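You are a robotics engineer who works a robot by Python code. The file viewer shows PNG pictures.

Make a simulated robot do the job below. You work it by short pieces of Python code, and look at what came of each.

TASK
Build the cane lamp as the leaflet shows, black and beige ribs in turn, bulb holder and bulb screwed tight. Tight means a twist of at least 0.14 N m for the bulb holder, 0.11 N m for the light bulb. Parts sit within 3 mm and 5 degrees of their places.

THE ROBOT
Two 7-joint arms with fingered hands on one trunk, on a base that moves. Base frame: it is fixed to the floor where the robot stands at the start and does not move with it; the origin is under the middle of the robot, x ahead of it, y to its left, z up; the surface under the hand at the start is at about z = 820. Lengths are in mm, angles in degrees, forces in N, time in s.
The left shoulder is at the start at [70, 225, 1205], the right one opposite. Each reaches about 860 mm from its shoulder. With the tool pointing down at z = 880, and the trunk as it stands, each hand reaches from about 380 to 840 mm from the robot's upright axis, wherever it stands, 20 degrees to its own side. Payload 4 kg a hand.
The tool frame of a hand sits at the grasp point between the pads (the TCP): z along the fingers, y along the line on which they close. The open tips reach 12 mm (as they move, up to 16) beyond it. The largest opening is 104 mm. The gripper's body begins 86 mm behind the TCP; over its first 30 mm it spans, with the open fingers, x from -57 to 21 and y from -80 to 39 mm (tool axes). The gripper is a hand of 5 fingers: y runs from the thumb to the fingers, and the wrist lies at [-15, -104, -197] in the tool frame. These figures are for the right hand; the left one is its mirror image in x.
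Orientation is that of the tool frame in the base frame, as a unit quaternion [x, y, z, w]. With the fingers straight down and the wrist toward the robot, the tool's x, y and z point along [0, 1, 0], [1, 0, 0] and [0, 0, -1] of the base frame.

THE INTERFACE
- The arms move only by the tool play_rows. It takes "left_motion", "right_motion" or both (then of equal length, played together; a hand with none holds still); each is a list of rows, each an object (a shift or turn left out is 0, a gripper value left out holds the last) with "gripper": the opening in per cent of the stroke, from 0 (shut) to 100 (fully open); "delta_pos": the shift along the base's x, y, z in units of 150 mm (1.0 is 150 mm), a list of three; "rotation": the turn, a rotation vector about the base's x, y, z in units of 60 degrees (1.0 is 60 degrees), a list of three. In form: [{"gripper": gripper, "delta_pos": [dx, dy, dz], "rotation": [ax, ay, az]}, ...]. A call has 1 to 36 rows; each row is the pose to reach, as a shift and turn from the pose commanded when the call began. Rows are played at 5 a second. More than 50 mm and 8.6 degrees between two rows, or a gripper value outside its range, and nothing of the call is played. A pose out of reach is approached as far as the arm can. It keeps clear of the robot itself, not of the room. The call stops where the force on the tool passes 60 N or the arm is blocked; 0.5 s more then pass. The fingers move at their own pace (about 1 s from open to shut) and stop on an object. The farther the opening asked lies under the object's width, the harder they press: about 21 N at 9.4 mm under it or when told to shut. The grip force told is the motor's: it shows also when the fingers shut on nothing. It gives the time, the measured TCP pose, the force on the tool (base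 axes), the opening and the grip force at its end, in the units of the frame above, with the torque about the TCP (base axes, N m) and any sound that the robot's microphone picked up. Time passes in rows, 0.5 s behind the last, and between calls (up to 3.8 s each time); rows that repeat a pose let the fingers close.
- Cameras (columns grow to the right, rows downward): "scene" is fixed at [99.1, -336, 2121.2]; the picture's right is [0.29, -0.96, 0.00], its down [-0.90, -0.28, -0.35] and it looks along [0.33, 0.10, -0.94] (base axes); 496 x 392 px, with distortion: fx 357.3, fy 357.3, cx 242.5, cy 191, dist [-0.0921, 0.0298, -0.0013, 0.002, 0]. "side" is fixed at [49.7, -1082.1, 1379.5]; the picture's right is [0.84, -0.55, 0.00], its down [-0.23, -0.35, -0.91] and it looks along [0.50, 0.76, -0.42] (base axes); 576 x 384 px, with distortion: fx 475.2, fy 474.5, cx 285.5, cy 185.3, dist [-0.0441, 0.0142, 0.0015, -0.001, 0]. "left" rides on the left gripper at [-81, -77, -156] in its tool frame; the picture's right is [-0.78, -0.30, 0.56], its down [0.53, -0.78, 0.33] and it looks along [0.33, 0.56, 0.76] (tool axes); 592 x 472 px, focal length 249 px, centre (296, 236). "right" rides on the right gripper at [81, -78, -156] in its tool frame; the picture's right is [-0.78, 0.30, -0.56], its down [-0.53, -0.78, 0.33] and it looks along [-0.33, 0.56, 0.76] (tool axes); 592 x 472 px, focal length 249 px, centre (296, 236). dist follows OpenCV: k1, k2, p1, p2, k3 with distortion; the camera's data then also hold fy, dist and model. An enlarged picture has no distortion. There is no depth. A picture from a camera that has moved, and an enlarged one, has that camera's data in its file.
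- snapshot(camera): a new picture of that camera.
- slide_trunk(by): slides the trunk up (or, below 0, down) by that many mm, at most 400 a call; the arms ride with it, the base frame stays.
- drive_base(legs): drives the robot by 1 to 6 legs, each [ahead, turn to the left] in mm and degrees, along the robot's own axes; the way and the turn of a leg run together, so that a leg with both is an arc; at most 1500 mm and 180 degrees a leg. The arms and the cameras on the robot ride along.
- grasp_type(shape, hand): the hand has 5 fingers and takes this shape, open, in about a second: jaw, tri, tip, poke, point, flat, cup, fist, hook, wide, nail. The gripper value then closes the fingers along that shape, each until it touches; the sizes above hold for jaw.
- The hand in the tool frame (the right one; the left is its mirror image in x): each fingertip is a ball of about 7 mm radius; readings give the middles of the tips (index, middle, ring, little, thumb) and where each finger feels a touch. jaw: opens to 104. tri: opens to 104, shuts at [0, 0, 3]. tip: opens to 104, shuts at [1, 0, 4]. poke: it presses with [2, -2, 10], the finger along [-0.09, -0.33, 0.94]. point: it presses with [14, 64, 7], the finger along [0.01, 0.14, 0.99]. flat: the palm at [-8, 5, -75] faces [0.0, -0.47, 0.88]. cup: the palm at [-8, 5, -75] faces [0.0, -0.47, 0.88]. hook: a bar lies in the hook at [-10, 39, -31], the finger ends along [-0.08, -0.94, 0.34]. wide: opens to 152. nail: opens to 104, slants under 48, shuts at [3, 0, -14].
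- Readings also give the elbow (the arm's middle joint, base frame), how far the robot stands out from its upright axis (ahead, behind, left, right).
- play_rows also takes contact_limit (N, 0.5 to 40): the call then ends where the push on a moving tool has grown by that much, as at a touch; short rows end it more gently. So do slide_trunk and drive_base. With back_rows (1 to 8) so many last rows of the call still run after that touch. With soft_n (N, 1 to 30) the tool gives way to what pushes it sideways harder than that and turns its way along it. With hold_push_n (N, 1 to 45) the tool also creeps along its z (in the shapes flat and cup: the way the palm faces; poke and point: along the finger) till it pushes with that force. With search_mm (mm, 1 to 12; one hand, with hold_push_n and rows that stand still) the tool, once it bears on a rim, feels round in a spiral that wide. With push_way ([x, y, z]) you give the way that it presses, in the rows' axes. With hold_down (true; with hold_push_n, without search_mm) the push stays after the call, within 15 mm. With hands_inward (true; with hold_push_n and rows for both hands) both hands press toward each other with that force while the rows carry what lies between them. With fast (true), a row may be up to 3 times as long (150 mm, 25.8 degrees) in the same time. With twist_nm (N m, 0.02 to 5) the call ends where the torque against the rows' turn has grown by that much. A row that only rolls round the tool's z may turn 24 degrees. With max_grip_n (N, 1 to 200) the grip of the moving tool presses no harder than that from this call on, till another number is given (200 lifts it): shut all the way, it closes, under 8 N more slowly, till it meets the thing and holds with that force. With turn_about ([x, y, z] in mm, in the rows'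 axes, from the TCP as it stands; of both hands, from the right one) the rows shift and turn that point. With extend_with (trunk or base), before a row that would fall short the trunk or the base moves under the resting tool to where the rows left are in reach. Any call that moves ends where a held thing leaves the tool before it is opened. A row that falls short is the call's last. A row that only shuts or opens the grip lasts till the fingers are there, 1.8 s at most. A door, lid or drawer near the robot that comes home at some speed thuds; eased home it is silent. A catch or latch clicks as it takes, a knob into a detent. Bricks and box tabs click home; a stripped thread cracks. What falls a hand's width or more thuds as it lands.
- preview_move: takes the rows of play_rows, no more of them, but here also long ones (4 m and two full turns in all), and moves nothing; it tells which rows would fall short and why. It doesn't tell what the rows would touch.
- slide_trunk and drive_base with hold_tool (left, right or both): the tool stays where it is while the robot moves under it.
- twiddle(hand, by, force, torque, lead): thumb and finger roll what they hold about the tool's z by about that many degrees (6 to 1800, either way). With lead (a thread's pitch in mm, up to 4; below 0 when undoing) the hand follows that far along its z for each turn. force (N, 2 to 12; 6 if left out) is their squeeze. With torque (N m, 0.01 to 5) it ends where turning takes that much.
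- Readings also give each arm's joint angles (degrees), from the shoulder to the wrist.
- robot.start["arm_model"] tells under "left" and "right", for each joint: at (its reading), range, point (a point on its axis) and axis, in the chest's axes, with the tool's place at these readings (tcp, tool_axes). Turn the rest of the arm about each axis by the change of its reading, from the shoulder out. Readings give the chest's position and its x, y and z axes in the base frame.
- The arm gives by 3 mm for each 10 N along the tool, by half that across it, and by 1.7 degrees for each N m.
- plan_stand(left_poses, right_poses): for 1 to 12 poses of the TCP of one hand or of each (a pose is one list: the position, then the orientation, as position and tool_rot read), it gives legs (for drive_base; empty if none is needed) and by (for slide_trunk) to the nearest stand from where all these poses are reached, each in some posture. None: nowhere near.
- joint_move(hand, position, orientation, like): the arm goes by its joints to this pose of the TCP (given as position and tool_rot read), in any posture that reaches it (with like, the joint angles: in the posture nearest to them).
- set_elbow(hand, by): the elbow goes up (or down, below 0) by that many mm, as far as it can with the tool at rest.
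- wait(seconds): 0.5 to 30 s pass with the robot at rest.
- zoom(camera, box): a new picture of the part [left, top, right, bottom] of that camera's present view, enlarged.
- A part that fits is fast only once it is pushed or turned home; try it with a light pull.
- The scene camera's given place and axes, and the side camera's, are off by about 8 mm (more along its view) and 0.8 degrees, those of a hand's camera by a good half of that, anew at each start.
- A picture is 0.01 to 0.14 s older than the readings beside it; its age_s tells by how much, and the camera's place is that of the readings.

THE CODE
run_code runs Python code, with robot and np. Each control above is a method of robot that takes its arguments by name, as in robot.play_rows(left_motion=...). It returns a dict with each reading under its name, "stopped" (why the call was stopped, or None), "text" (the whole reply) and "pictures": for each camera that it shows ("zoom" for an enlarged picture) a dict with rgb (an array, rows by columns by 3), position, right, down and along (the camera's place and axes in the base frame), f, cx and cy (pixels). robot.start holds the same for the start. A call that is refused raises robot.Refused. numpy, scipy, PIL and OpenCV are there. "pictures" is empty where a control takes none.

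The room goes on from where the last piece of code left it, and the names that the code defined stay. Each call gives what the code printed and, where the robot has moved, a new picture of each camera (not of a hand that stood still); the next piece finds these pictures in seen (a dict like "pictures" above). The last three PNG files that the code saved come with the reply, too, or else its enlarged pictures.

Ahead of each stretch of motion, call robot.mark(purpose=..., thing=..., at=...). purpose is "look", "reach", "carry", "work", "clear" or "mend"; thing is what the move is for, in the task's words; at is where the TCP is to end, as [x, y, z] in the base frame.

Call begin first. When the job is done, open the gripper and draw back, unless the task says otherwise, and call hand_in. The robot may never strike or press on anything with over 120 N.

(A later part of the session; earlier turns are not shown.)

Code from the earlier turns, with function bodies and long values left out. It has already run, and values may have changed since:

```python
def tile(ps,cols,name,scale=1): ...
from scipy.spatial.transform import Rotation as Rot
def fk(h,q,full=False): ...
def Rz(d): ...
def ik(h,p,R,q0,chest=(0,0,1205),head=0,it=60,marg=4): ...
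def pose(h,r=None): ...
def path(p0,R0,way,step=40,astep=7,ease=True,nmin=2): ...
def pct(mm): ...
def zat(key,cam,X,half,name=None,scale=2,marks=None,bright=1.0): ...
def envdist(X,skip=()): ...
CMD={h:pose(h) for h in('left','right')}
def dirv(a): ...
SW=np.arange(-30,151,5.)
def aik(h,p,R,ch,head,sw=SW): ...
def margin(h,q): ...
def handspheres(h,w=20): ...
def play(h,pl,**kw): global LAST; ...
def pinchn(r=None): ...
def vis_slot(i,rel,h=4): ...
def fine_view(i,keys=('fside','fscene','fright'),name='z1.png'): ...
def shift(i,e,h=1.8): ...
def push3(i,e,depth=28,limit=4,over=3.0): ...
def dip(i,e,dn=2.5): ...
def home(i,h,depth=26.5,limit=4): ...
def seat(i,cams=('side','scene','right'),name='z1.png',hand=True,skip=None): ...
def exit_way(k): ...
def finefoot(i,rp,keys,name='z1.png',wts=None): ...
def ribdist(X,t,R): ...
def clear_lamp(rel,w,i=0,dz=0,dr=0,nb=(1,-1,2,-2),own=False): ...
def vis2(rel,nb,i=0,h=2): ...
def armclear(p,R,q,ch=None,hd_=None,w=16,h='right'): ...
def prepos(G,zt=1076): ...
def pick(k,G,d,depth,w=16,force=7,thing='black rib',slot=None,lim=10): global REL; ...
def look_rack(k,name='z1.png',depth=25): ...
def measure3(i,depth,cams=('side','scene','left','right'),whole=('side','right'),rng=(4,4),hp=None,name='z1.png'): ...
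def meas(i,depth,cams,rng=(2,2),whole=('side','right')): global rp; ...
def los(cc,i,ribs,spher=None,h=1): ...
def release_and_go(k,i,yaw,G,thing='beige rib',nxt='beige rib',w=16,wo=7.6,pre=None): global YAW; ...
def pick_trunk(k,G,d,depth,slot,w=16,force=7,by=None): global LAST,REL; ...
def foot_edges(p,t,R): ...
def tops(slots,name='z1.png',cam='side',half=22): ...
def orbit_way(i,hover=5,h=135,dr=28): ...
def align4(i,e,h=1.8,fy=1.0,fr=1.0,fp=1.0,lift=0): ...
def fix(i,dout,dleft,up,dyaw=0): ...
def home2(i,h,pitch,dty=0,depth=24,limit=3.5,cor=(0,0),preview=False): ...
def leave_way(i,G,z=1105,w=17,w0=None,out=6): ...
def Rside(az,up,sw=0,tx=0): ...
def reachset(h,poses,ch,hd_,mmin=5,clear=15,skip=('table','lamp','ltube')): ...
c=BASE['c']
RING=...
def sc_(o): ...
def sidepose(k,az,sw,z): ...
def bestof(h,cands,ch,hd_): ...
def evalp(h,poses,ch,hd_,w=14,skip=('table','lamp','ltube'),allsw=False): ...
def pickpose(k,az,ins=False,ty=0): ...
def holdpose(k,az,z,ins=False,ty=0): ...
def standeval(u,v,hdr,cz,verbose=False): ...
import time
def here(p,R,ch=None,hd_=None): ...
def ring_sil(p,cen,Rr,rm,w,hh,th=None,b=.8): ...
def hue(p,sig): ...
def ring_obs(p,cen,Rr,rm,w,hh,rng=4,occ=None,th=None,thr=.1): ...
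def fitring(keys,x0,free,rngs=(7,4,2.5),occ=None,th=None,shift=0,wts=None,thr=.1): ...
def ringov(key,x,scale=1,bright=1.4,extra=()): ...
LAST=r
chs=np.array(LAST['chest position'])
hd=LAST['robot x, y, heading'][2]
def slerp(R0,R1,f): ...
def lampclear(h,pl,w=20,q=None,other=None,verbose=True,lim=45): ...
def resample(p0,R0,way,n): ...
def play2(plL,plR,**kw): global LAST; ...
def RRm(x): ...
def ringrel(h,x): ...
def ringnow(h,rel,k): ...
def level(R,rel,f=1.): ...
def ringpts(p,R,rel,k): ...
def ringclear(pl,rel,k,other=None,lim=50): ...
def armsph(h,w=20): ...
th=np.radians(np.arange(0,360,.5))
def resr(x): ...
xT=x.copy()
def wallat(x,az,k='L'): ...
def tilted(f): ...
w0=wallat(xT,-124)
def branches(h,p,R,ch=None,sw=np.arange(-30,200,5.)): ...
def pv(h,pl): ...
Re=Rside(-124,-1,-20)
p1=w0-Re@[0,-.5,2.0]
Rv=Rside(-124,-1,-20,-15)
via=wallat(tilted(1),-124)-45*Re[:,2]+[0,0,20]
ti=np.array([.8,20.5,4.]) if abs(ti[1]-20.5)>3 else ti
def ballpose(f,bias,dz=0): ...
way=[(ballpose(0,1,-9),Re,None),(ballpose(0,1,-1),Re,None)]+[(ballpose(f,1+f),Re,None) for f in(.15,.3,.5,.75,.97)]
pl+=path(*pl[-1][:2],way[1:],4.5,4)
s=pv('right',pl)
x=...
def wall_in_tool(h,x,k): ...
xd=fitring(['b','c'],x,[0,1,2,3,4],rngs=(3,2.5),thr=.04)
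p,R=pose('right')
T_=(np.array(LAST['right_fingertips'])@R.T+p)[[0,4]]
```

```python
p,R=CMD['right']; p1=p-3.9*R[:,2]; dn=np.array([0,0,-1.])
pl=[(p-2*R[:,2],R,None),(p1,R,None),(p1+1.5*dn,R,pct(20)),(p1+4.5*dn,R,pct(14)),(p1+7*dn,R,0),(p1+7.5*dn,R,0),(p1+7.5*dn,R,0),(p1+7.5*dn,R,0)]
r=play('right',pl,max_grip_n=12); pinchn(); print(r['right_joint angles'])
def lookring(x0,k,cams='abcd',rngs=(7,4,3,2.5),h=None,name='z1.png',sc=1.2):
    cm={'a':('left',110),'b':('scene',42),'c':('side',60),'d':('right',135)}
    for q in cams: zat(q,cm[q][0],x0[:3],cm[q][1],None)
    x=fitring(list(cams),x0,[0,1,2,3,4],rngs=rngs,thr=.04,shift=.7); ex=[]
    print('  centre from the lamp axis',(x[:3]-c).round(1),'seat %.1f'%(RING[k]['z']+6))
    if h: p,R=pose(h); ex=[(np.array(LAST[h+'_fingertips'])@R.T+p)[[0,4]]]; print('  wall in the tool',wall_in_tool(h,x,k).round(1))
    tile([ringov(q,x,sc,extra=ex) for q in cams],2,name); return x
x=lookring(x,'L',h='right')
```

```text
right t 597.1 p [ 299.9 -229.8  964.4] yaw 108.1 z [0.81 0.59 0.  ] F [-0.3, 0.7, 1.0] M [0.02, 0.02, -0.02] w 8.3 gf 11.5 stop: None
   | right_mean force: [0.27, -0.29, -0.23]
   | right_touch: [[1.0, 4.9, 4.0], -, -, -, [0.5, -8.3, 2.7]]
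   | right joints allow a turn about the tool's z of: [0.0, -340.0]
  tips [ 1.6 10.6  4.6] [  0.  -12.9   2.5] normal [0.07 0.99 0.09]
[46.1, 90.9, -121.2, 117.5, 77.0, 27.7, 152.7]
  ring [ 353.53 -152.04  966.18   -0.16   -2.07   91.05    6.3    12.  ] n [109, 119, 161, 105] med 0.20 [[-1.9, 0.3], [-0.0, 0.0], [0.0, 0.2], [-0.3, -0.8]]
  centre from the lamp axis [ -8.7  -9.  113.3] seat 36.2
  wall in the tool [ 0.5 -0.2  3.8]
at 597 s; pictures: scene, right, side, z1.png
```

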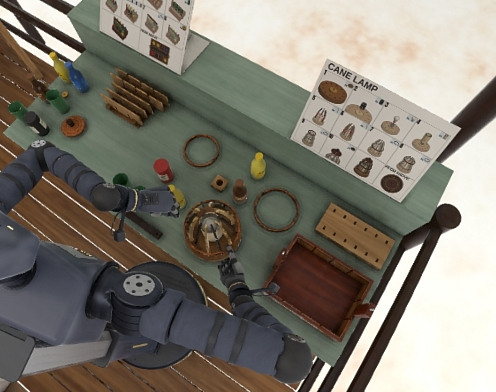

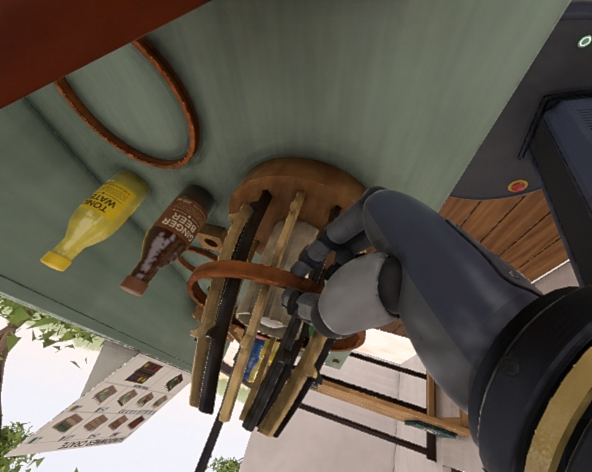

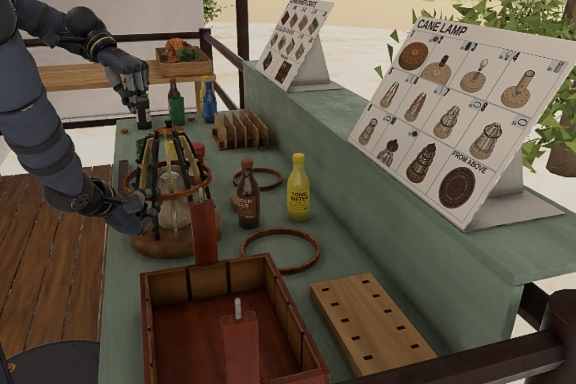

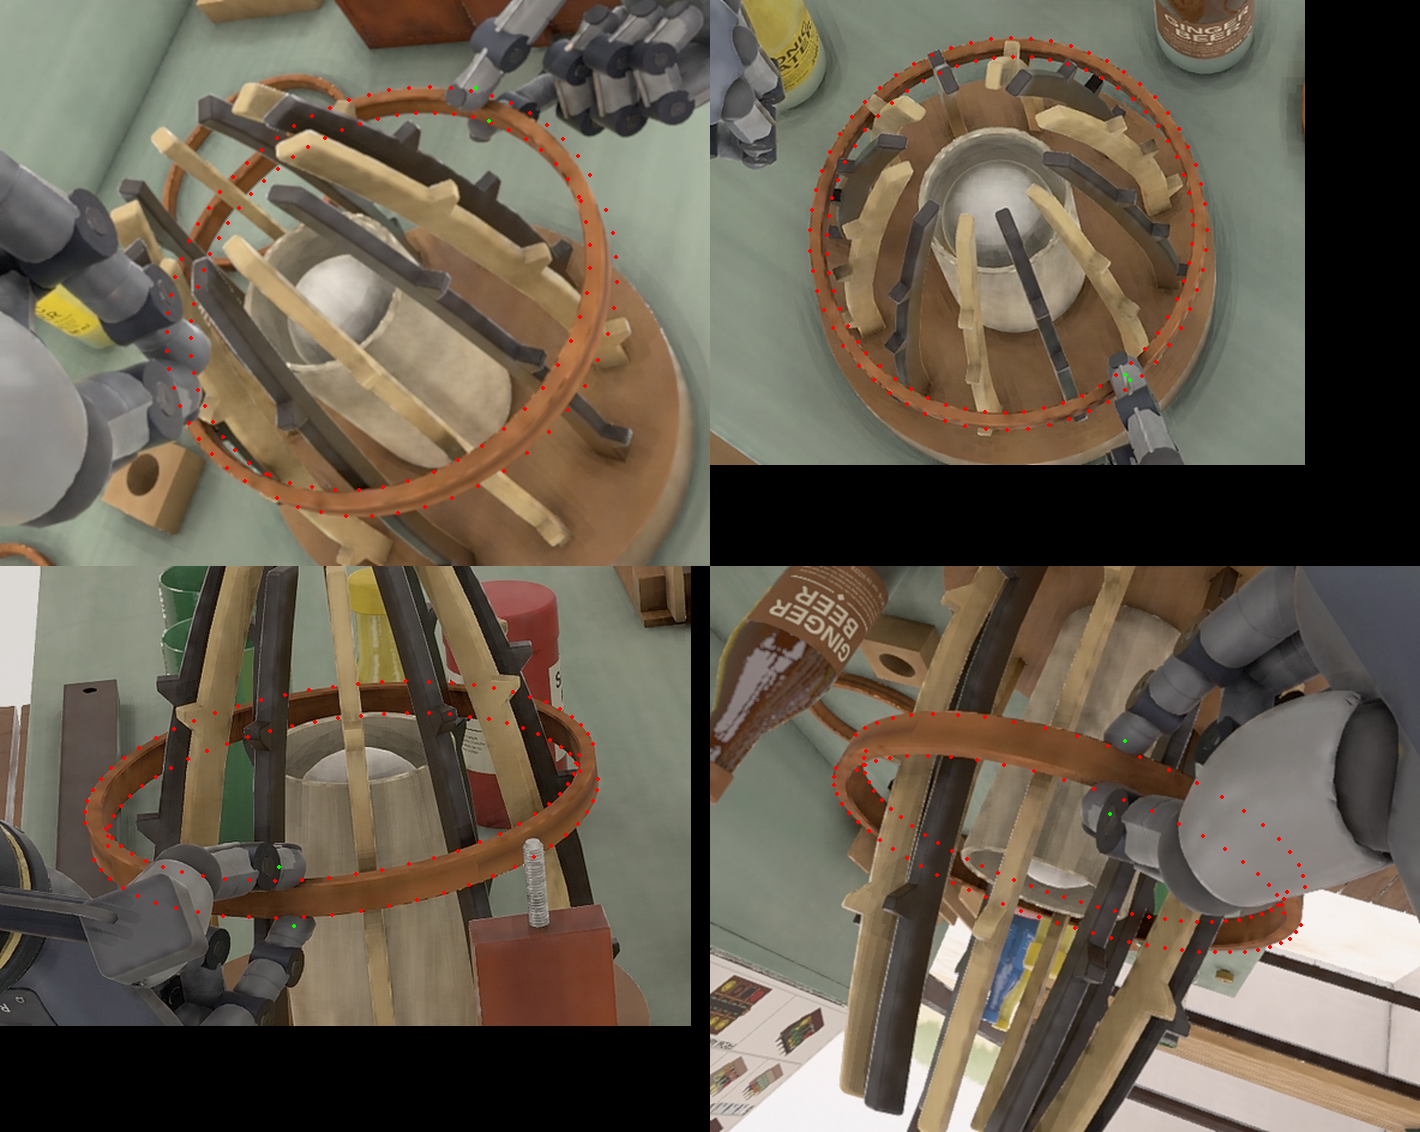

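```python
def ringmove(h,x,z,f=1.,dxy=(0,0)):
    """pose of the hand that puts the ring level and centred with its mid-plane z over the base's top"""
    p,R=CMD[h]; D=Rot.from_rotvec(-f*np.radians([x[3],x[4],0])).as_matrix(); return c+[dxy[0],dxy[1],z]+D@(p-x[:3]),D@R
pa,Ra=ringmove('right',x,114,.8); pb,Rb=ringmove('right',x,70,.8)
pl=path(*CMD['right'],[(pa,Ra)],4.5,1.5,ease=False); pl+=path(pa,Ra,[(pb,Rb)],5,2,ease=False); s=pv('right',pl+[(pb-[0,0,38],Rb,None)]); print(len(pl),s)
if s.startswith('every'):
    robot.mark(purpose='carry',thing='large ring',at=(pb-[0,0,34]).tolist())
    r=play('right',pl,contact_limit=3.5); pinchn(); print(r['right_joint angles'])
    x=lookring(np.r_[c+[0,0,70],0,0,x[5:]],'L',h='right')
```

```text
12 every row is in reach
right t 599.9 p [ 307.7 -220.   921.7] yaw 172.4 z [ 0.81  0.59 -0.02] F [0.5, 0.0, -0.6] M [-0.01, 0.03, 0.0] w 8.2 gf 12.0 stop: None
   | right_touch: [[1.1, 5.1, 4.1], -, -, -, [1.1, -7.6, 3.2]]
   | right joints allow a turn about the tool's z of: [10.0, -340.0]
  tips [ 1.6 10.6  4.6] [  0.  -12.9   2.5] normal [0.07 0.99 0.09]
[43.3, 82.6, -121.1, 111.2, 82.7, 30.2, 150.1]
  ring [ 360.9  -143.29  918.58   -3.13   -0.69   91.05    6.3    12.  ] n [51, 90, 106, 57] med 0.20 [[-1.5, 0.8], [-0.0, -0.1], [0.3, 0.1], [1.9, -0.7]]
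  centre from the lamp axis [-1.3 -0.3 65.7] seat 36.2
  wall in the tool [ 0.3 -0.5  2.6]
at 600 s; pictures: scene, right, side, z1.png
```

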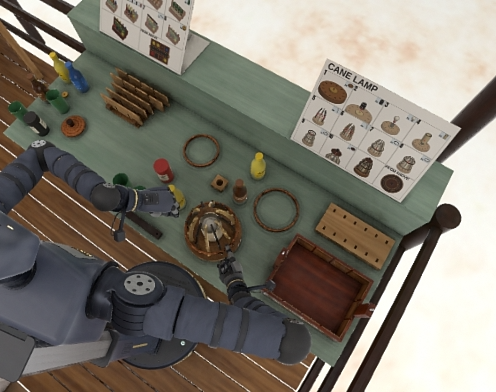

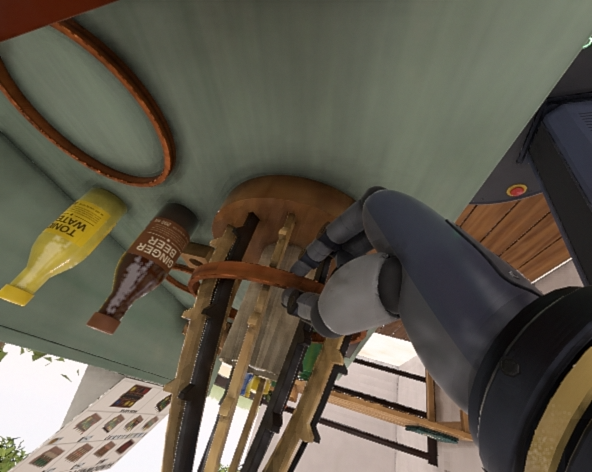

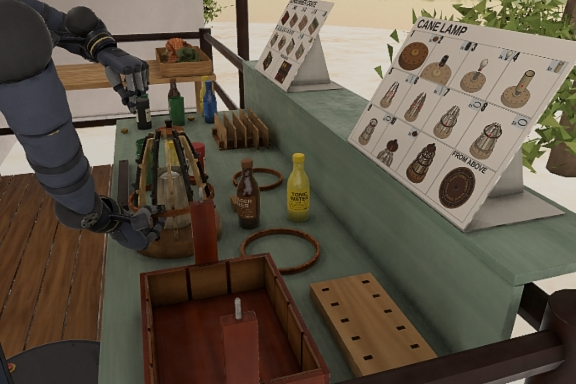

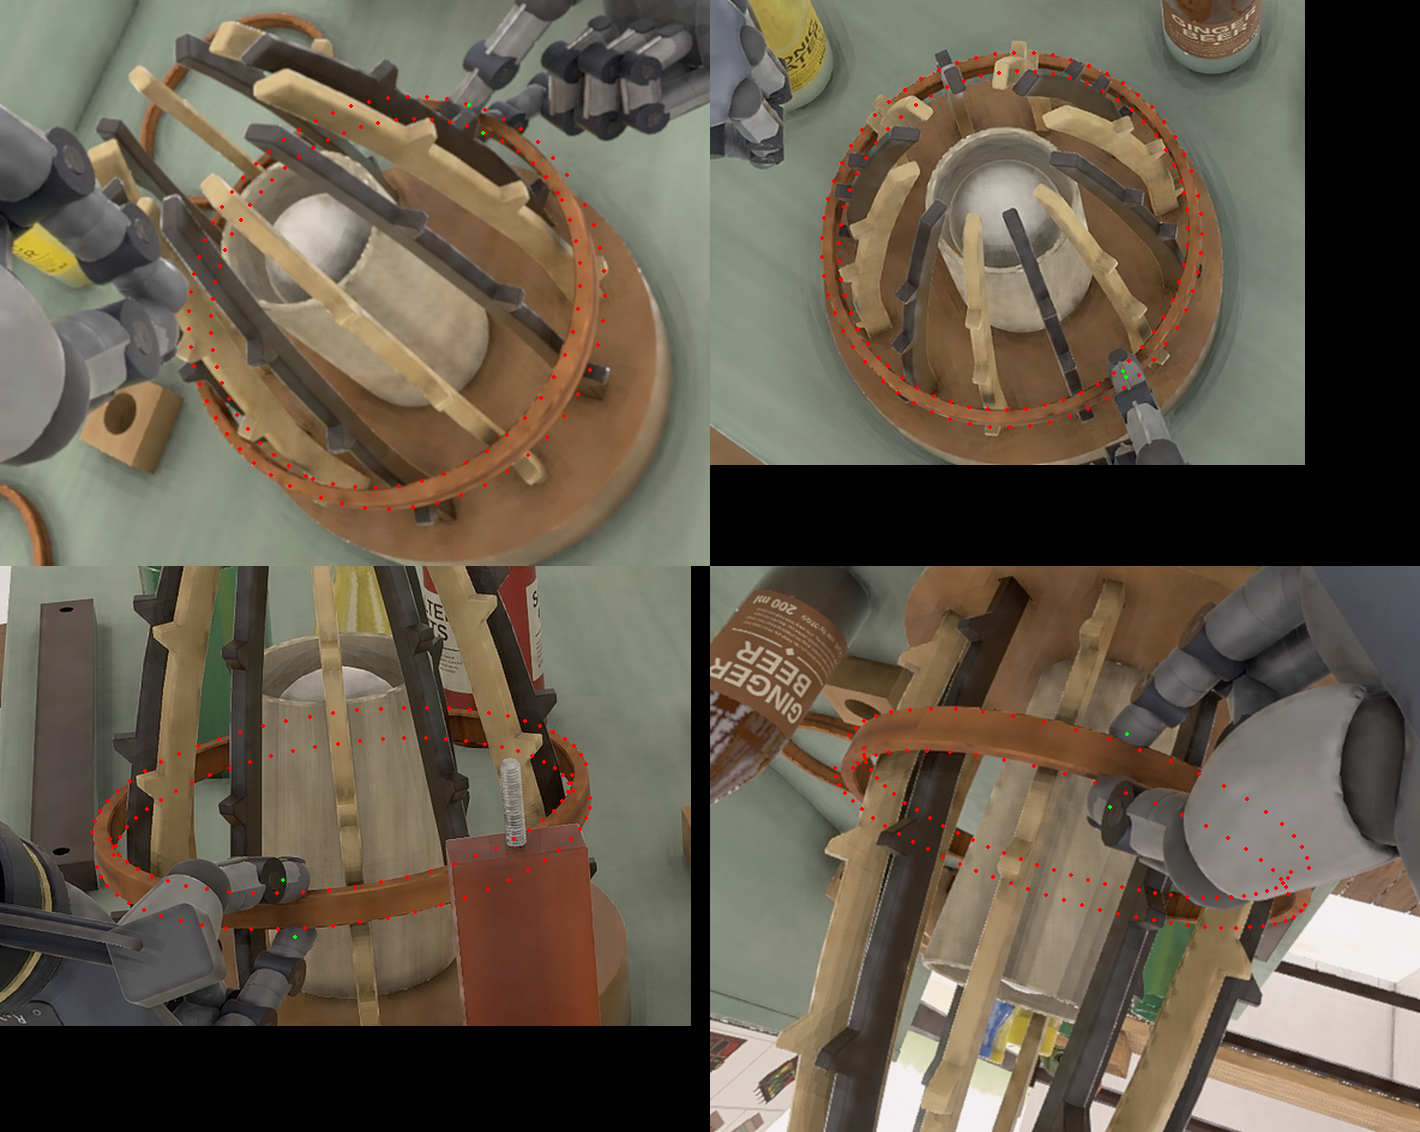

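```python
pb,Rb=ringmove('right',x,56,.6); p,R=CMD['right']; wz=wallat(x,-124)[2]-c[2]; zend=p[2]-(wz-36.4); pe=np.r_[pb[:2],zend]; print(pb,pe)
pl=path(p,R,[(pb,Rb)],4,1.,ease=False); pl+=path(pb,Rb,[(pe,Rb)],3.5,2)
X,r_,n=handspheres('right',20); X=X@Rb.T+pe; D=envdist(X); print({k:(round((d-r_).min(),1),n[np.argmin(d-r_)]) for k,d in D.items() if (d-r_).min()<40})
s=pv('right',pl); print(len(pl),s)
if s.startswith('every'):
    r=play('right',pl,contact_limit=3.0); pinchn()
    x=lookring(np.r_[c+[0,0,36.5],0,0,x[5:]],'L',h='right')
```

```text
[ 309.51 -220.37  910.06] [ 309.51 -220.37  889.07]
{'crate': (np.float64(38.2), 'cam'), 'postL': (np.float64(38.4), 'cam'), 'table': (np.float64(29.3), 'ipip'), 'lamp': (np.float64(2.0), 'imid')}
11 every row is in reach
right t 602.3 p [ 310.5 -221.   890. ] yaw 139.8 z [ 0.81  0.59 -0.01] F [-0.1, -1.1, 1.1] M [-0.03, -0.02, -0.02] w 8.2 gf 11.5 stop: None
   | right_touch: [[1.7, 4.2, 3.8], -, -, -, [1.2, -7.7, 2.1]]
   | right joints allow a turn about the tool's z of: [0.0, -360.0]
  tips [ 1.6 10.6  4.6] [  0.4 -12.7   2.9] normal [0.05 1.   0.07]
  ring [ 362.79 -143.59  890.89    0.06   -0.02   91.05    6.3    12.  ] n [19, 48, 71, 53] med 0.22 [[-1.8, 0.6], [0.1, -0.5], [0.7, 0.0], [0.2, -0.1]]
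  centre from the lamp axis [ 0.6 -0.6 38. ] seat 36.2
  wall in the tool [ 0.7 -0.9  2.8]
at 602 s; pictures: scene, right, side, z1.png
```

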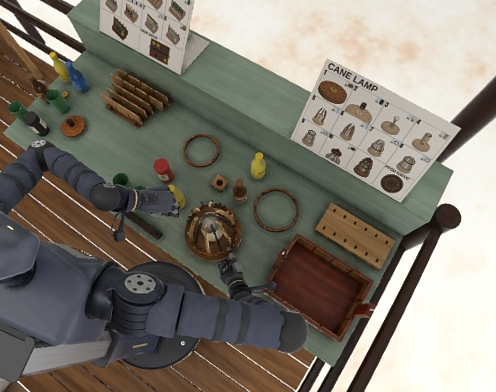

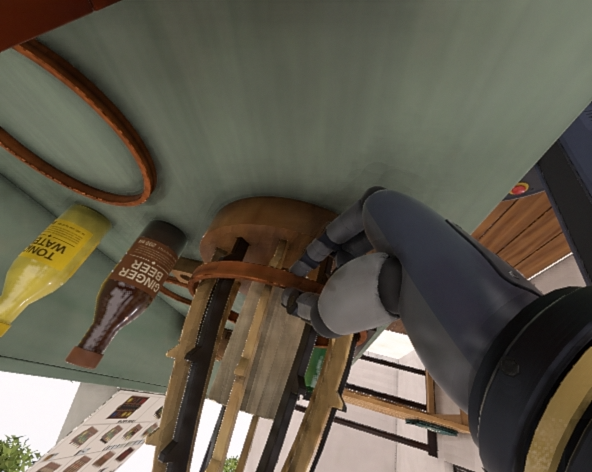

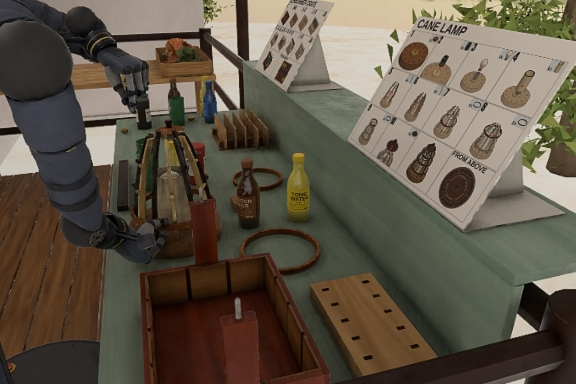

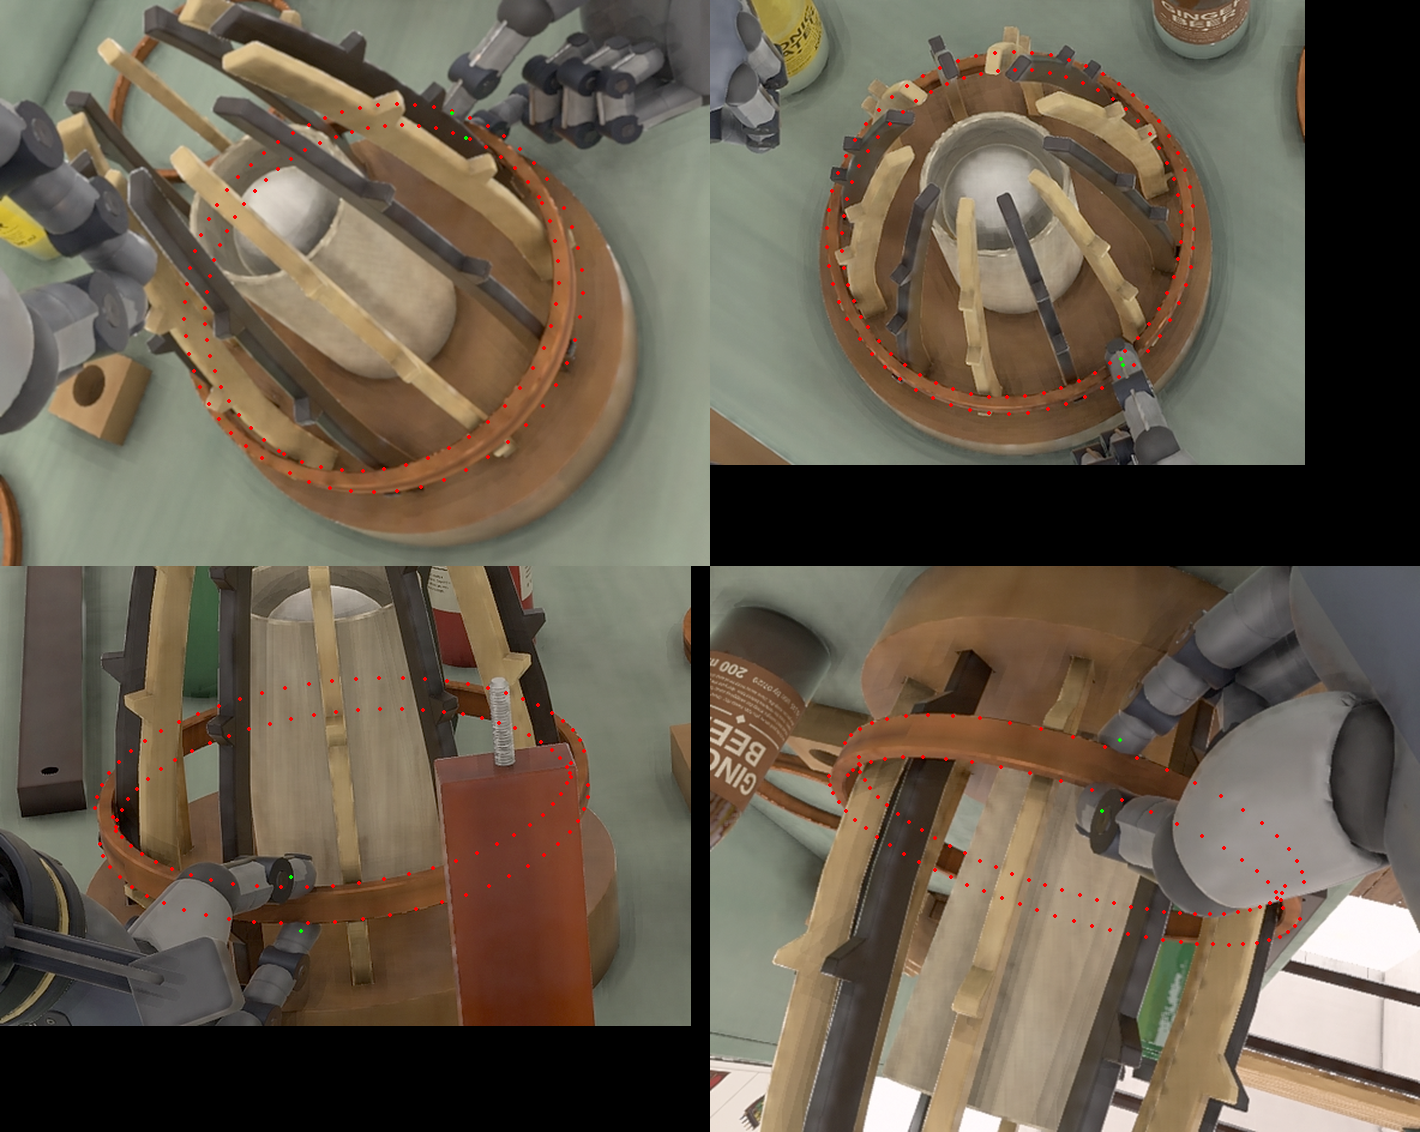

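```python
p0,R0=CMD['right']; back=[(p0-30*R0[:,2],R0,None),(p0-45*R0[:,2]+[0,0,40],R0,None)]
def roth(R0,R1,f,longway=False):
    v=Rot.from_matrix(R1@R0.T).as_rotvec(); a=np.linalg.norm(v)
    if longway: v=v*(1-2*np.pi/a)
    return Rot.from_rotvec(f*v).as_matrix()@R0
for az,ins,ty in((-30,1,0),(0,1,0),(20,1,0),(-60,0,20),(-90,0,20),(-120,0,20),(-120,0,0)):
    g,Rg=pickpose('M',az,ins,ty); ev=evalp('right',[(g,Rg)],chs,hd)
    way=back+[(np.array([275,-255,1075.]),roth(R0,Rg,.25)),(np.array([380,-280,1125.]),roth(R0,Rg,.7)),(np.r_[g[:2],1050],Rg),(g,Rg)]
    print(az,ins,ty,'turn %.0f'%np.degrees(Rot.from_matrix(Rg@R0.T).magnitude()),ev,'\n   ',pv('right',path(p0,R0,way,30,6))[:150])
p0,R0=CMD['left']; print(LAST['left_joint angles'])
for az,sw in((86,20),(86,10),(116,-10),(116,-20),(86,0),(56,20)):
    pS,RS2=sidepose('M',az,sw,197); pre=pS-45*RS2[:,2]
    for lw in(False,True):
        way=[(p0+[-25,40,25],roth(R0,RS2,.33,lw)),(pre+[0,0,60]-15*RS2[:,2],roth(R0,RS2,.67,lw)),(pre,RS2),(pS,RS2),(pS-[0,0,90],RS2)]
        print(az,sw,lw,roth(R0,RS2,.5,lw)[:,2].round(2),pv('left',path(p0,R0,way,30,7))[:130])
```

```text
-30 1 0 turn 136 (41, (45, 'Gn', 'cam'), 344, 15, [26.0, 18.0, 9.0, 53.0, 4.0, -46.0, 14.0]) 
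    right hand would fall short: row 31, 32, 33, 34, 35, 36 (row 31: joint 1, 2 at its end (1 is at the shoulder); short by 30.0 mm and 0.0 degrees; anoth
0 1 0 turn 157 (27, (23, 'Gn', 'cam'), 326, -30, [37.0, 4.0, 49.0, 49.0, 5.0, -52.0, -53.0]) 
    right hand would fall short: row 30, 31, 32, 33, 34, 35, 36 (row 30: joint 1 at its end (1 is at the shoulder); short by 12.0 mm and 0.0 degrees; anot
20 1 0 turn 171 (29, (28, 'Y', 'imcp'), 337, -30, [38.0, 6.0, 49.0, 45.0, 11.0, -62.0, -73.0]) 
    right hand would fall short: row 31, 32, 33, 34, 35, 36 (row 31: joint 1 at its end (1 is at the shoulder); short by 19.0 mm and 0.0 degrees; another 
-60 0 20 turn 134 None 
    right hand would fall short: row 9, 10, 11, 12, 13, 14, 15, 16, 17, 18, 19, 20, 21, 22, 23, 24, 25, 26, 27, 28, 29, 30, 31, 32, 33, 34, 35 (row 9: joi
-90 0 20 turn 154 None 
    right hand would fall short: row 10, 11, 12, 13, 14, 15, 16, 17, 18, 19, 20, 21, 22, 23, 24, 25, 26, 27, 28, 29, 30, 31, 32, 33, 34, 35, 36 (row 10: j
-120 0 20 turn 175 None 
    right hand would fall short: row 11, 12, 13, 15, 16, 17, 18, 19, 20, 21, 22, 23, 24, 25, 26, 27, 28, 29, 30, 31, 32, 33, 34, 35, 36 (row 11: joint 4 a
-120 0 0 turn 161 (16, (0, 'postL', 'cam'), 427, -30, [44.0, 29.0, 60.0, 18.0, 7.0, -83.0, -120.0]) 
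    right hand would fall short: row 7, 8, 9, 10, 11, 12, 13, 14, 16, 17, 18, 19, 20, 21, 22, 23, 24, 25, 26, 27, 28, 29, 30, 31, 32, 33, 34, 35, 36 (row 
[58.0, 11.9, -82.1, 125.8, 29.5, -72.6, 45.6]
86 20 False [-0.38 -0.76 -0.53] every row is in reach
86 20 True [ 0.82 -0.37 -0.44] every row is in reach
86 10 False [-0.45 -0.69 -0.56] every row is in reach
86 10 True [ 0.79 -0.47 -0.39] every row is in reach
116 -10 False [-0.38 -0.76 -0.53] every row is in reach
116 -10 True [ 0.82 -0.37 -0.44] every row is in reach
116 -20 False [-0.45 -0.69 -0.56] every row is in reach
116 -20 True [ 0.79 -0.47 -0.39] every row is in reach
86 0 False [-0.52 -0.61 -0.6 ] every row is in reach
86 0 True [ 0.75 -0.56 -0.34] every row is in reach
56 20 False [-0.57 -0.53 -0.62] every row is in reach
56 20 True [ 0.71 -0.65 -0.28] every row is in reach
at 602 s; pictures: scene, side
```

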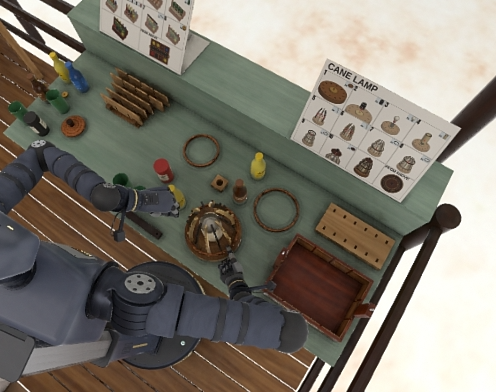

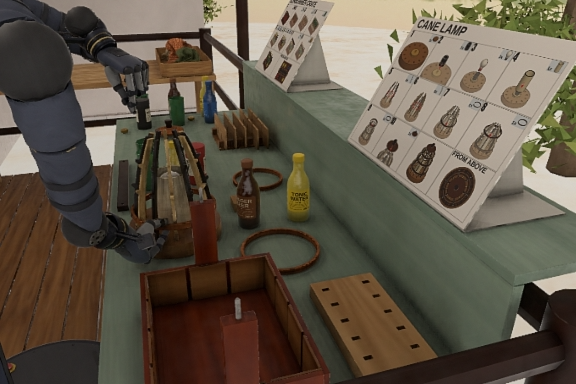

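```python
p0,R0=CMD['right']; g,Rg=pickpose('M',-30,1,0); pH,RH_=holdpose('M',-30,200,1)
def simq(h,pl,q=None):
    q=np.array(LAST[h+'_joint angles'] if q is None else q); Q=[]; em=0
    for p,R,_ in pl: q,e_=ik(h,p,R,q,chs,hd,30); Q.append(q); em=max(em,e_)
    return np.array(Q),em
rng_=np.random.default_rng(0); found=[]; t0=time.time()
for it in range(60):
    f1=rng_.uniform(0,.6); f2=rng_.uniform(max(f1,.5),1); a1=rng_.normal(0,18,3); a2=rng_.normal(0,15,3)
    v1=np.array([rng_.uniform(215,290),rng_.uniform(-290,-230),rng_.uniform(1000,1110)]); v2=np.array([rng_.uniform(380,470),rng_.uniform(-330,-250),rng_.uniform(1095,1140)])
    way=[(p0-30*R0[:,2],R0),(v1,Rot.from_rotvec(np.radians(a1)).as_matrix()@roth(R0,Rg,f1)),(v2,Rot.from_rotvec(np.radians(a2)).as_matrix()@roth(R0,Rg,f2)),(np.r_[g[:2]+[-15,8],1010],Rg),(g+[0,0,30],Rg)]
    pl=path(p0,R0,way,40,8)
    if len(pl)>36: continue
    s=pv('right',pl)
    if s.startswith('every'):
        Q,em=simq('right',pl); found.append((len(pl),em,way,Q)); print(it,len(pl),round(em),Q[-1].round(),'max q2 %.0f'%Q[:,1].max(),round(f1,2),round(f2,2),v1.round(),a1.round())
    if time.time()-t0>60: break
```

```text
1 28 19 [ 39.  47. -58.  60.  32. -41.  57.] max q2 130 0.44 0.59 [ 265. -251. 1068.] [-10.  -6.   7.]
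10 34 0 [ 40.  47. -60.  60.  33. -40.  58.] max q2 121 0.51 0.58 [ 216. -268. 1009.] [8. 7. 7.]
22 31 169 [  25.   16.   23.   58. -160.   49.  168.] max q2 143 0.1 0.7 [ 229. -238. 1062.] [ -0.  -3. -11.]
24 31 312 [-62. 143.  -1.  77. 160.  17.  12.] max q2 143 0.13 0.78 [ 233. -256. 1043.] [-4.  6. -6.]
44 32 312 [-62. 143.  -1.  77. 160.  17.  12.] max q2 143 0.1 0.84 [ 229. -275. 1081.] [-8.  5. -0.]
56 29 312 [-62. 143.  -1.  77. 160.  17.  12.] max q2 143 0.39 0.86 [ 230. -249. 1083.] [ 11.  10. -19.]
at 602 s; pictures: scene, side
```

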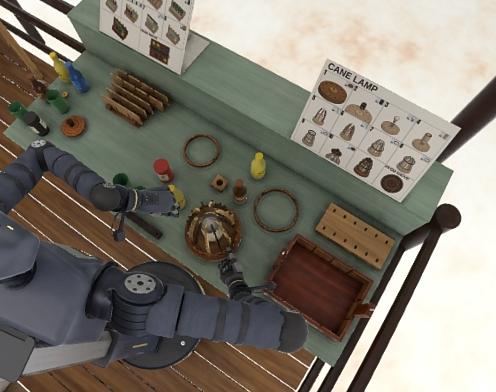

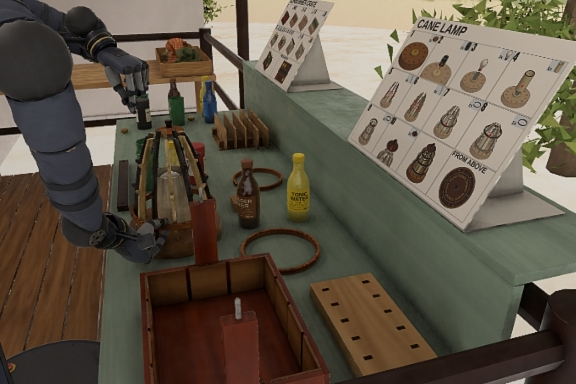

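```python
p0,R0=CMD['right']
def wayRM(f1,f2,v1,v2):
    return [(p0-32*R0[:,2],R0,pct(18)),(np.array(v1,float),roth(R0,Rg,f1),pct(18)),(np.array(v2,float),roth(R0,Rg,f2),pct(18)),(np.r_[g[:2]+[-15,5],1010],Rg,pct(20)),(g+[0,0,30],Rg,pct(20))]
for f1,f2,v1,v2 in[(.45,.65,(240,-262,1060),(420,-300,1125)),(.5,.7,(235,-262,1050),(420,-300,1125)),(.4,.6,(245,-258,1060),(420,-300,1125)),(.5,.6,(245,-258,1070),(420,-300,1125)),(.55,.75,(250,-258,1080),(420,-300,1125))]:
    pl=path(p0,R0,wayRM(f1,f2,v1,v2),40,8); Q,em=simq('right',pl); print(f1,f2,len(pl),pv('right',pl)[:100],round(em),Q[:,1].max().round()); lampclear('right',pl,18,other=armsph('left'))
pl0,Rl0=CMD['left']; pS,RS2=sidepose('M',86,20,197); pre=pS-48*RS2[:,2]
for lw in(False,True):
    wayL=[(pl0+[-25,40,25],roth(Rl0,RS2,.33,lw),pct(28)),(pre+[0,0,60]-15*RS2[:,2],roth(Rl0,RS2,.67,lw),pct(28)),(pre,RS2,pct(28))]
    pl=path(pl0,Rl0,wayL,40,8); Q,em=simq('left',pl+path(pre,RS2,[(pS,RS2),(pS-[0,0,90],RS2)])); print(lw,len(pl),round(em),Q[len(pl)-1].round(),Q[-1].round(),margin('left',Q).min().round()); lampclear('left',pl,28)
```

```text
0.45 0.65 26 right hand would fall short: row 15, 16, 17, 18, 22, 23, 24, 25, 26 (row 15: joint 2, 7 at its end ( 311 143.0
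   right ik 311 [-62. 143.   5.  79.  11. -19. 160.] [((13.3, 'idip', 0), 'lamp'), ((18.2, 'itip', 0), 'ribs'), ((29.4, 'palm', 2), 'crate')]
0.5 0.7 26 every row is in reach 312 143.0
   right ik 312 [-62. 143.  -1.  77. 160.  17.  12.] [((13.5, 'idip', 0), 'lamp'), ((18.4, 'itip', 0), 'ribs'), ((28.4, 'imcp', 3), 'crate')]
0.4 0.6 26 right hand would fall short: row 15, 16, 17, 18, 19, 22, 23, 24, 25, 26 (row 15: joint 2, 7 at its e 159 143.0
   right ik 159 [  25.   16.   23.   58. -160.   49.  168.] [((13.3, 'idip', 0), 'lamp'), ((18.2, 'itip', 0), 'ribs'), ((31.0, 'palm', 2), 'crate'), ((43.9, 'fore', 25), 'postL')]
0.5 0.6 27 every row is in reach 155 143.0
   right ik 155 [  25.   16.   23.   58. -160.   49.  168.] [((13.9, 'idip', 0), 'lamp'), ((18.6, 'itip', 0), 'ribs'), ((28.9, 'palm', 2), 'crate'), ((43.9, 'fore', 26), 'postL')]
0.55 0.75 27 right hand would fall short: row 12 (row 12: joint 4 at its end (1 is at the shoulder); short by 5.0 312 143.0
   right ik 312 [-62. 143.  -1.  77. 160.  17.  12.] [((13.4, 'idip', 0), 'lamp'), ((18.2, 'itip', 0), 'ribs'), ((28.0, 'palm', 2), 'crate')]
False 24 0 [-10.  -1. -30. 124.  29. -76. 139.] [ -8.  -3. -34. 104.  30. -60. 132.] 9.0
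   left ik 0 [-10.  -1. -30. 124.  29. -76. 139.] []
True 25 6 [  67.   29. -112.  124.    9.  -36. -121.] [  57.   19. -112.  104.    0.  -29. -118.] 4.0
   left ik 6 [  67.   29. -112.  124.    9.  -36. -121.] []
at 602 s; pictures: scene, side
```

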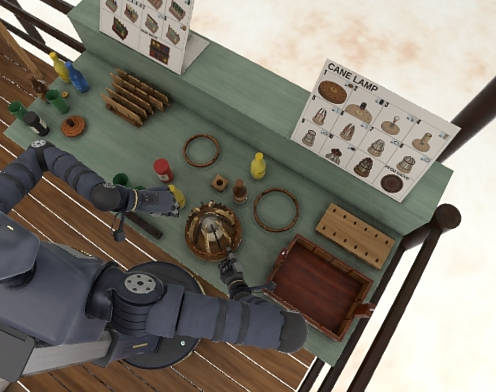

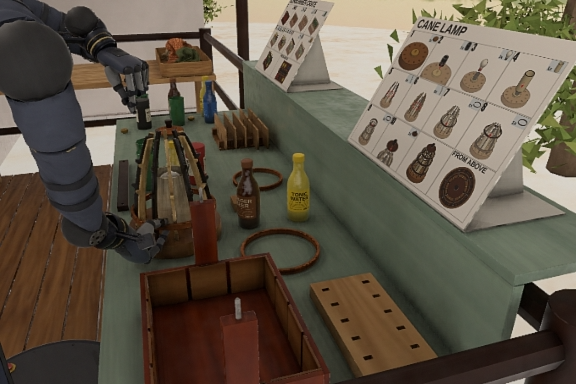

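```python
def fkW(h,q):
    p,R=fk(h,q); return Rz(hd)@p+chs,Rz(hd)@R
def jointway(h,q0,q1,n=14): return [fkW(h,q0+f*(q1-q0))+(None,) for f in np.arange(1,n+1)/n]
p0,R0=CMD['right']; best=[]
for zb in(60,110,160):
    back=[(p0-32*R0[:,2],R0,None),(p0-52*R0[:,2]+[0,0,zb],R0,None)]; Q,em=simq('right',path(p0,R0,back)); q0=Q[-1]
    for ze,fr in((1090,.55),(1120,.7),(1060,1.)):
        pe=np.r_[back[1][0][:2]+fr*(g[:2]-back[1][0][:2]),ze]; o=aik('right',pe,Rg,chs,hd)
        if o is None: continue
        for s in(70,90,110):
            q1=o[0][np.argmin(np.abs(SW-s))]; jw=jointway('right',q0,q1,8); way=back+jw[:-1]+[(pe,Rg,None),(np.r_[g[:2]+[-10,5],1000],Rg,None),(g+[0,0,30],Rg,None)]
            pl=path(p0,R0,way,40,8); Q,em=simq('right',pl); s_=pv('right',pl); print(zb,ze,fr,s,len(pl),q1.round(),s_[:60],round(em),Q[:,1].max().round(),margin('right',Q).min().round())
            if s_.startswith('every') and em<3: lampclear('right',pl,18); best.append(((zb,ze,fr,s),way))
```

```text
60 1090 0.55 70 32 [  2.  66.  -3. 124.  37. -83.  59.] every row is in reach 0 91.0 8.0
   right ik 0 [ 34.  44. -46.  60.  29. -43.  51.] [((-24.0, 'ttip', 10), 'ltube'), ((-12.6, 'tmeta', 12), 'ribs'), ((12.6, 'idip', 0), 'lamp'), ((27.2, 'cam', 5), 'postL'), ((36.0, 'cam', 6), 'boltL'), ((38.8, 'cam', 0), 'crate')]
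60 1090 0.55 90 31 [ 22.  83. -34. 124.  43. -71.  74.] every row is in reach 0 91.0 8.0
   right ik 0 [ 36.  45. -50.  60.  30. -42.  53.] [((-9.6, 'tIP', 10), 'ribs'), ((7.1, 'ttip', 10), 'ltube'), ((12.8, 'idip', 0), 'lamp'), ((30.5, 'cam', 6), 'boltL'), ((32.1, 'cam', 5), 'postL'), ((38.8, 'cam', 0), 'crate')]
60 1090 0.55 110 31 [ 142.   78. -163.  124.   45.  -59.   88.] every row is in reach 0 91.0 8.0
   right ik 0 [ 40.  47. -60.  60.  33. -40.  58.] [((-13.5, 'ttip', 11), 'ltube'), ((-10.2, 'tmcp', 11), 'ribs'), ((12.9, 'idip', 0), 'lamp'), ((29.0, 'cam', 5), 'postL'), ((33.2, 'cam', 6), 'boltL'), ((38.8, 'cam', 0), 'crate')]
60 1120 0.7 70 31 [ 23.  68. -18. 114.  43. -83.  56.] every row is in reach 0 91.0 8.0
   right ik 0 [ 37.  46. -53.  60.  31. -42.  55.] [((-10.8, 'tprox', 11), 'ribs'), ((-0.6, 'ttip', 9), 'ltube'), ((12.7, 'idip', 0), 'lamp'), ((23.2, 'cam', 6), 'boltL'), ((23.7, 'cam', 5), 'postL'), ((38.8, 'cam', 0), 'crate')]
60 1120 0.7 90 29 [ 65.  80. -71. 114.  50. -70.  68.] every row is in reach 0 91.0 9.0
   right ik 0 [ 39.  47. -57.  60.  32. -41.  57.] [((-6.9, 'ttip', 7), 'ribs'), ((13.6, 'idip', 0), 'lamp'), ((19.4, 'cam', 6), 'boltL'), ((25.9, 'ttip', 9), 'ltube'), ((27.8, 'cam', 5), 'postL'), ((38.7, 'palm2', 0), 'crate')]
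60 1120 0.7 110 29 [ 135.   73. -152.  114.   55.  -56.   80.] every row is in reach 0 91.0 8.0
   right ik 0 [ 42.  48. -64.  60.  34. -40.  60.] [((-11.1, 'tIP', 10), 'ribs'), ((0.7, 'ttip', 9), 'ltube'), ((13.7, 'idip', 0), 'lamp'), ((21.8, 'cam', 6), 'boltL'), ((22.1, 'cam', 5), 'postL'), ((38.7, 'palm2', 0), 'crate')]
60 1060 1.0 70 27 [ 43.  59. -41.  85.  40. -69.  48.] every row is in reach 0 91.0 9.0
   right ik 0 [ 39.  47. -58.  60.  32. -41.  57.] [((-3.9, 'ttip', 8), 'ribs'), ((5.5, 'cam', 7), 'boltL'), ((7.2, 'flange', 9), 'postL'), ((13.7, 'idip', 0), 'lamp'), ((34.0, 'ttip', 8), 'ltube'), ((36.1, 'palm', 4), 'crate'), ((41.2, 'ttip', 14), 'G')]
60 1060 1.0 90 27 [ 67.  65. -77.  85.  50. -59.  59.] every row is in reach 0 91.0 9.0
   right ik 0 [ 41.  48. -63.  60.  33. -40.  60.] [((-6.0, 'flange', 10), 'postL'), ((-3.6, 'cam', 7), 'boltL'), ((7.7, 'ttip', 9), 'ribs'), ((13.4, 'idip', 0), 'lamp'), ((28.9, 'palm', 6), 'crate')]
60 1060 1.0 110 28 [  98.   63. -120.   85.   58.  -47.   69.] every row is in reach 0 91.0 8.0
   right ik 0 [ 43.  49. -66.  60.  34. -39.  61.] [((-4.3, 'cam', 7), 'boltL'), ((-2.3, 'flange', 10), 'postL'), ((-1.7, 'ttip', 9), 'ribs'), ((12.8, 'idip', 0), 'lamp'), ((27.3, 'palm', 5), 'crate'), ((43.6, 'ttip', 8), 'ltube')]
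110 1090 0.55 70 34 [  2.  66.  -3. 124.  37. -83.  59.] right hand would fall short: row 12 (row 12: the arm can't t 0 100.0 7.0
110 1090 0.55 90 34 [ 22.  83. -34. 124.  43. -71.  74.] every row is in reach 0 100.0 7.0
   right ik 0 [ 37.  46. -54.  60.  31. -42.  55.] [((-10.5, 'tIP', 14), 'ribs'), ((12.5, 'idip', 0), 'lamp'), ((14.7, 'ttip', 13), 'ltube'), ((38.8, 'cam', 0), 'crate'), ((41.5, 'fore', 33), 'boltL')]
110 1090 0.55 110 34 [ 142.   78. -163.  124.   45.  -59.   88.] every row is in reach 1 100.0 7.0
   right ik 1 [ 35.  45. -49.  60.  30. -43.  53.] [((-10.0, 'mdip', 13), 'ribs'), ((-3.6, 'itip', 13), 'ltube'), ((12.5, 'idip', 0), 'lamp'), ((38.8, 'cam', 0), 'crate'), ((39.5, 'fore', 33), 'boltL')]
110 1120 0.7 70 34 [ 23.  68. -18. 114.  43. -83.  56.] every row is in reach 0 100.0 7.0
   right ik 0 [ 36.  46. -51.  60.  30. -42.  54.] [((-11.7, 'tIP', 11), 'ribs'), ((5.7, 'ttip', 12), 'ltube'), ((12.4, 'idip', 0), 'lamp'), ((38.8, 'cam', 0), 'crate'), ((40.5, 'fore', 33), 'boltL')]
110 1120 0.7 90 33 [ 65.  80. -71. 114.  50. -70.  68.] every row is in reach 0 100.0 7.0
   right ik 0 [ 39.  47. -57.  60.  32. -41.  57.] [((1.5, 'ttip', 10), 'ribs'), ((12.7, 'idip', 0), 'lamp'), ((31.6, 'ttip', 12), 'ltube'), ((32.3, 'palm', 11), 'postL'), ((38.8, 'cam', 0), 'crate'), ((42.8, 'fore', 32), 'boltL')]
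110 1120 0.7 110 33 [ 135.   73. -152.  114.   55.  -56.   80.] every row is in reach 0 99.0 7.0
   right ik 0 [ 37.  46. -53.  60.  31. -42.  55.] [((-8.8, 'tIP', 13), 'ribs'), ((0.4, 'ttip', 12), 'ltube'), ((12.8, 'idip', 0), 'lamp'), ((38.8, 'cam', 0), 'crate'), ((41.2, 'fore', 32), 'boltL')]
110 1060 1.0 70 31 [ 43.  59. -41.  85.  40. -69.  48.] every row is in reach 0 100.0 7.0
   right ik 0 [ 38.  46. -55.  60.  31. -41.  55.] [((2.2, 'ttip', 12), 'ribs'), ((12.6, 'idip', 0), 'lamp'), ((13.3, 'flange', 12), 'postL'), ((14.4, 'flange', 14), 'boltL'), ((38.8, 'cam', 0), 'crate'), ((40.1, 'ttip', 10), 'ltube')]
110 1060 1.0 90 31 [ 67.  65. -77.  85.  50. -59.  59.] every row is in reach 0 100.0 7.0
   right ik 0 [ 40.  47. -59.  60.  32. -40.  58.] [((-2.2, 'flange', 14), 'boltL'), ((1.1, 'palm2', 12), 'postL'), ((12.4, 'idip', 0), 'lamp'), ((14.5, 'ttip', 9), 'ribs'), ((38.8, 'cam', 0), 'crate')]
110 1060 1.0 110 31 [  98.   63. -120.   85.   58.  -47.   69.] every row is in reach 0 100.0 7.0
   right ik 0 [ 42.  48. -64.  60.  34. -39.  60.] [((-1.9, 'flange', 12), 'postL'), ((7.3, 'ttip', 9), 'ribs'), ((7.6, 'flange', 14), 'boltL'), ((12.4, 'idip', 0), 'lamp'), ((38.8, 'cam', 0), 'crate')]
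160 1090 0.55 70 38 [  2.  66.  -3. 124.  37. -83.  59.] every row is in reach 0 110.0 6.0
   right ik 0 [ 36.  46. -52.  60.  30. -42.  54.] [((-10.1, 'mpip', 15), 'ribs'), ((5.3, 'idip', 15), 'ltube'), ((11.9, 'idip', 0), 'lamp'), ((38.8, 'cam', 0), 'crate'), ((40.7, 'fore', 37), 'boltL')]
160 1090 0.55 90 38 [ 22.  83. -34. 124.  43. -71.  74.] every row is in reach 0 110.0 6.0
   right ik 0 [ 37.  46. -54.  60.  31. -42.  55.] [((-6.2, 'ttip', 17), 'ribs'), ((11.5, 'idip', 0), 'lamp'), ((28.4, 'itip', 16), 'ltube'), ((38.8, 'cam', 0), 'crate'), ((41.7, 'fore', 37), 'boltL')]
160 1090 0.55 110 38 [ 142.   78. -163.  124.   45.  -59.   88.] every row is in reach 312 143.0 4.0
160 1120 0.7 70 37 [ 23.  68. -18. 114.  43. -83.  56.] every row is in reach 0 110.0 6.0
   right ik 0 [ 38.  46. -54.  60.  31. -41.  55.] [((-6.2, 'itip', 15), 'ribs'), ((11.9, 'idip', 0), 'lamp'), ((20.8, 'itip', 14), 'ltube'), ((38.8, 'cam', 0), 'crate'), ((41.8, 'fore', 36), 'boltL')]
160 1120 0.7 90 37 [ 65.  80. -71. 114.  50. -70.  68.] every row is in reach 312 143.0 4.0
160 1120 0.7 110 37 [ 135.   73. -152.  114.   55.  -56.   80.] every row is in reach 312 143.0 4.0
160 1060 1.0 70 35 [ 43.  59. -41.  85.  40. -69.  48.] every row is in reach 0 110.0 6.0
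   right ik 0 [ 38.  47. -55.  60.  31. -41.  56.] [((11.6, 'idip', 0), 'lamp'), ((11.7, 'palm', 14), 'postL'), ((14.5, 'flange', 17), 'boltL'), ((17.0, 'itip', 0), 'ribs'), ((38.8, 'cam', 0), 'crate')]
160 1060 1.0 90 34 [ 67.  65. -77.  85.  50. -59.  59.] every row is in reach 0 110.0 6.0
   right ik 0 [ 37.  46. -54.  60.  31. -42.  55.] [((-9.5, 'palm', 14), 'postL'), ((-2.8, 'palm2', 16), 'boltL'), ((11.8, 'idip', 0), 'lamp'), ((17.1, 'itip', 0), 'ribs'), ((38.8, 'cam', 0), 'crate')]
160 1060 1.0 110 34 [  98.   63. -120.   85.   58.  -47.   69.] every row is in reach 0 110.0 7.0
   right ik 0 [ 38.  46. -54.  60.  31. -41.  55.] [((-5.0, 'palm2', 14), 'postL'), ((-2.3, 'flange', 16), 'boltL'), ((11.8, 'idip', 0), 'lamp'), ((17.1, 'itip', 0), 'ribs'), ((38.8, 'cam', 0), 'crate')]
at 602 s; pictures: scene, side
```

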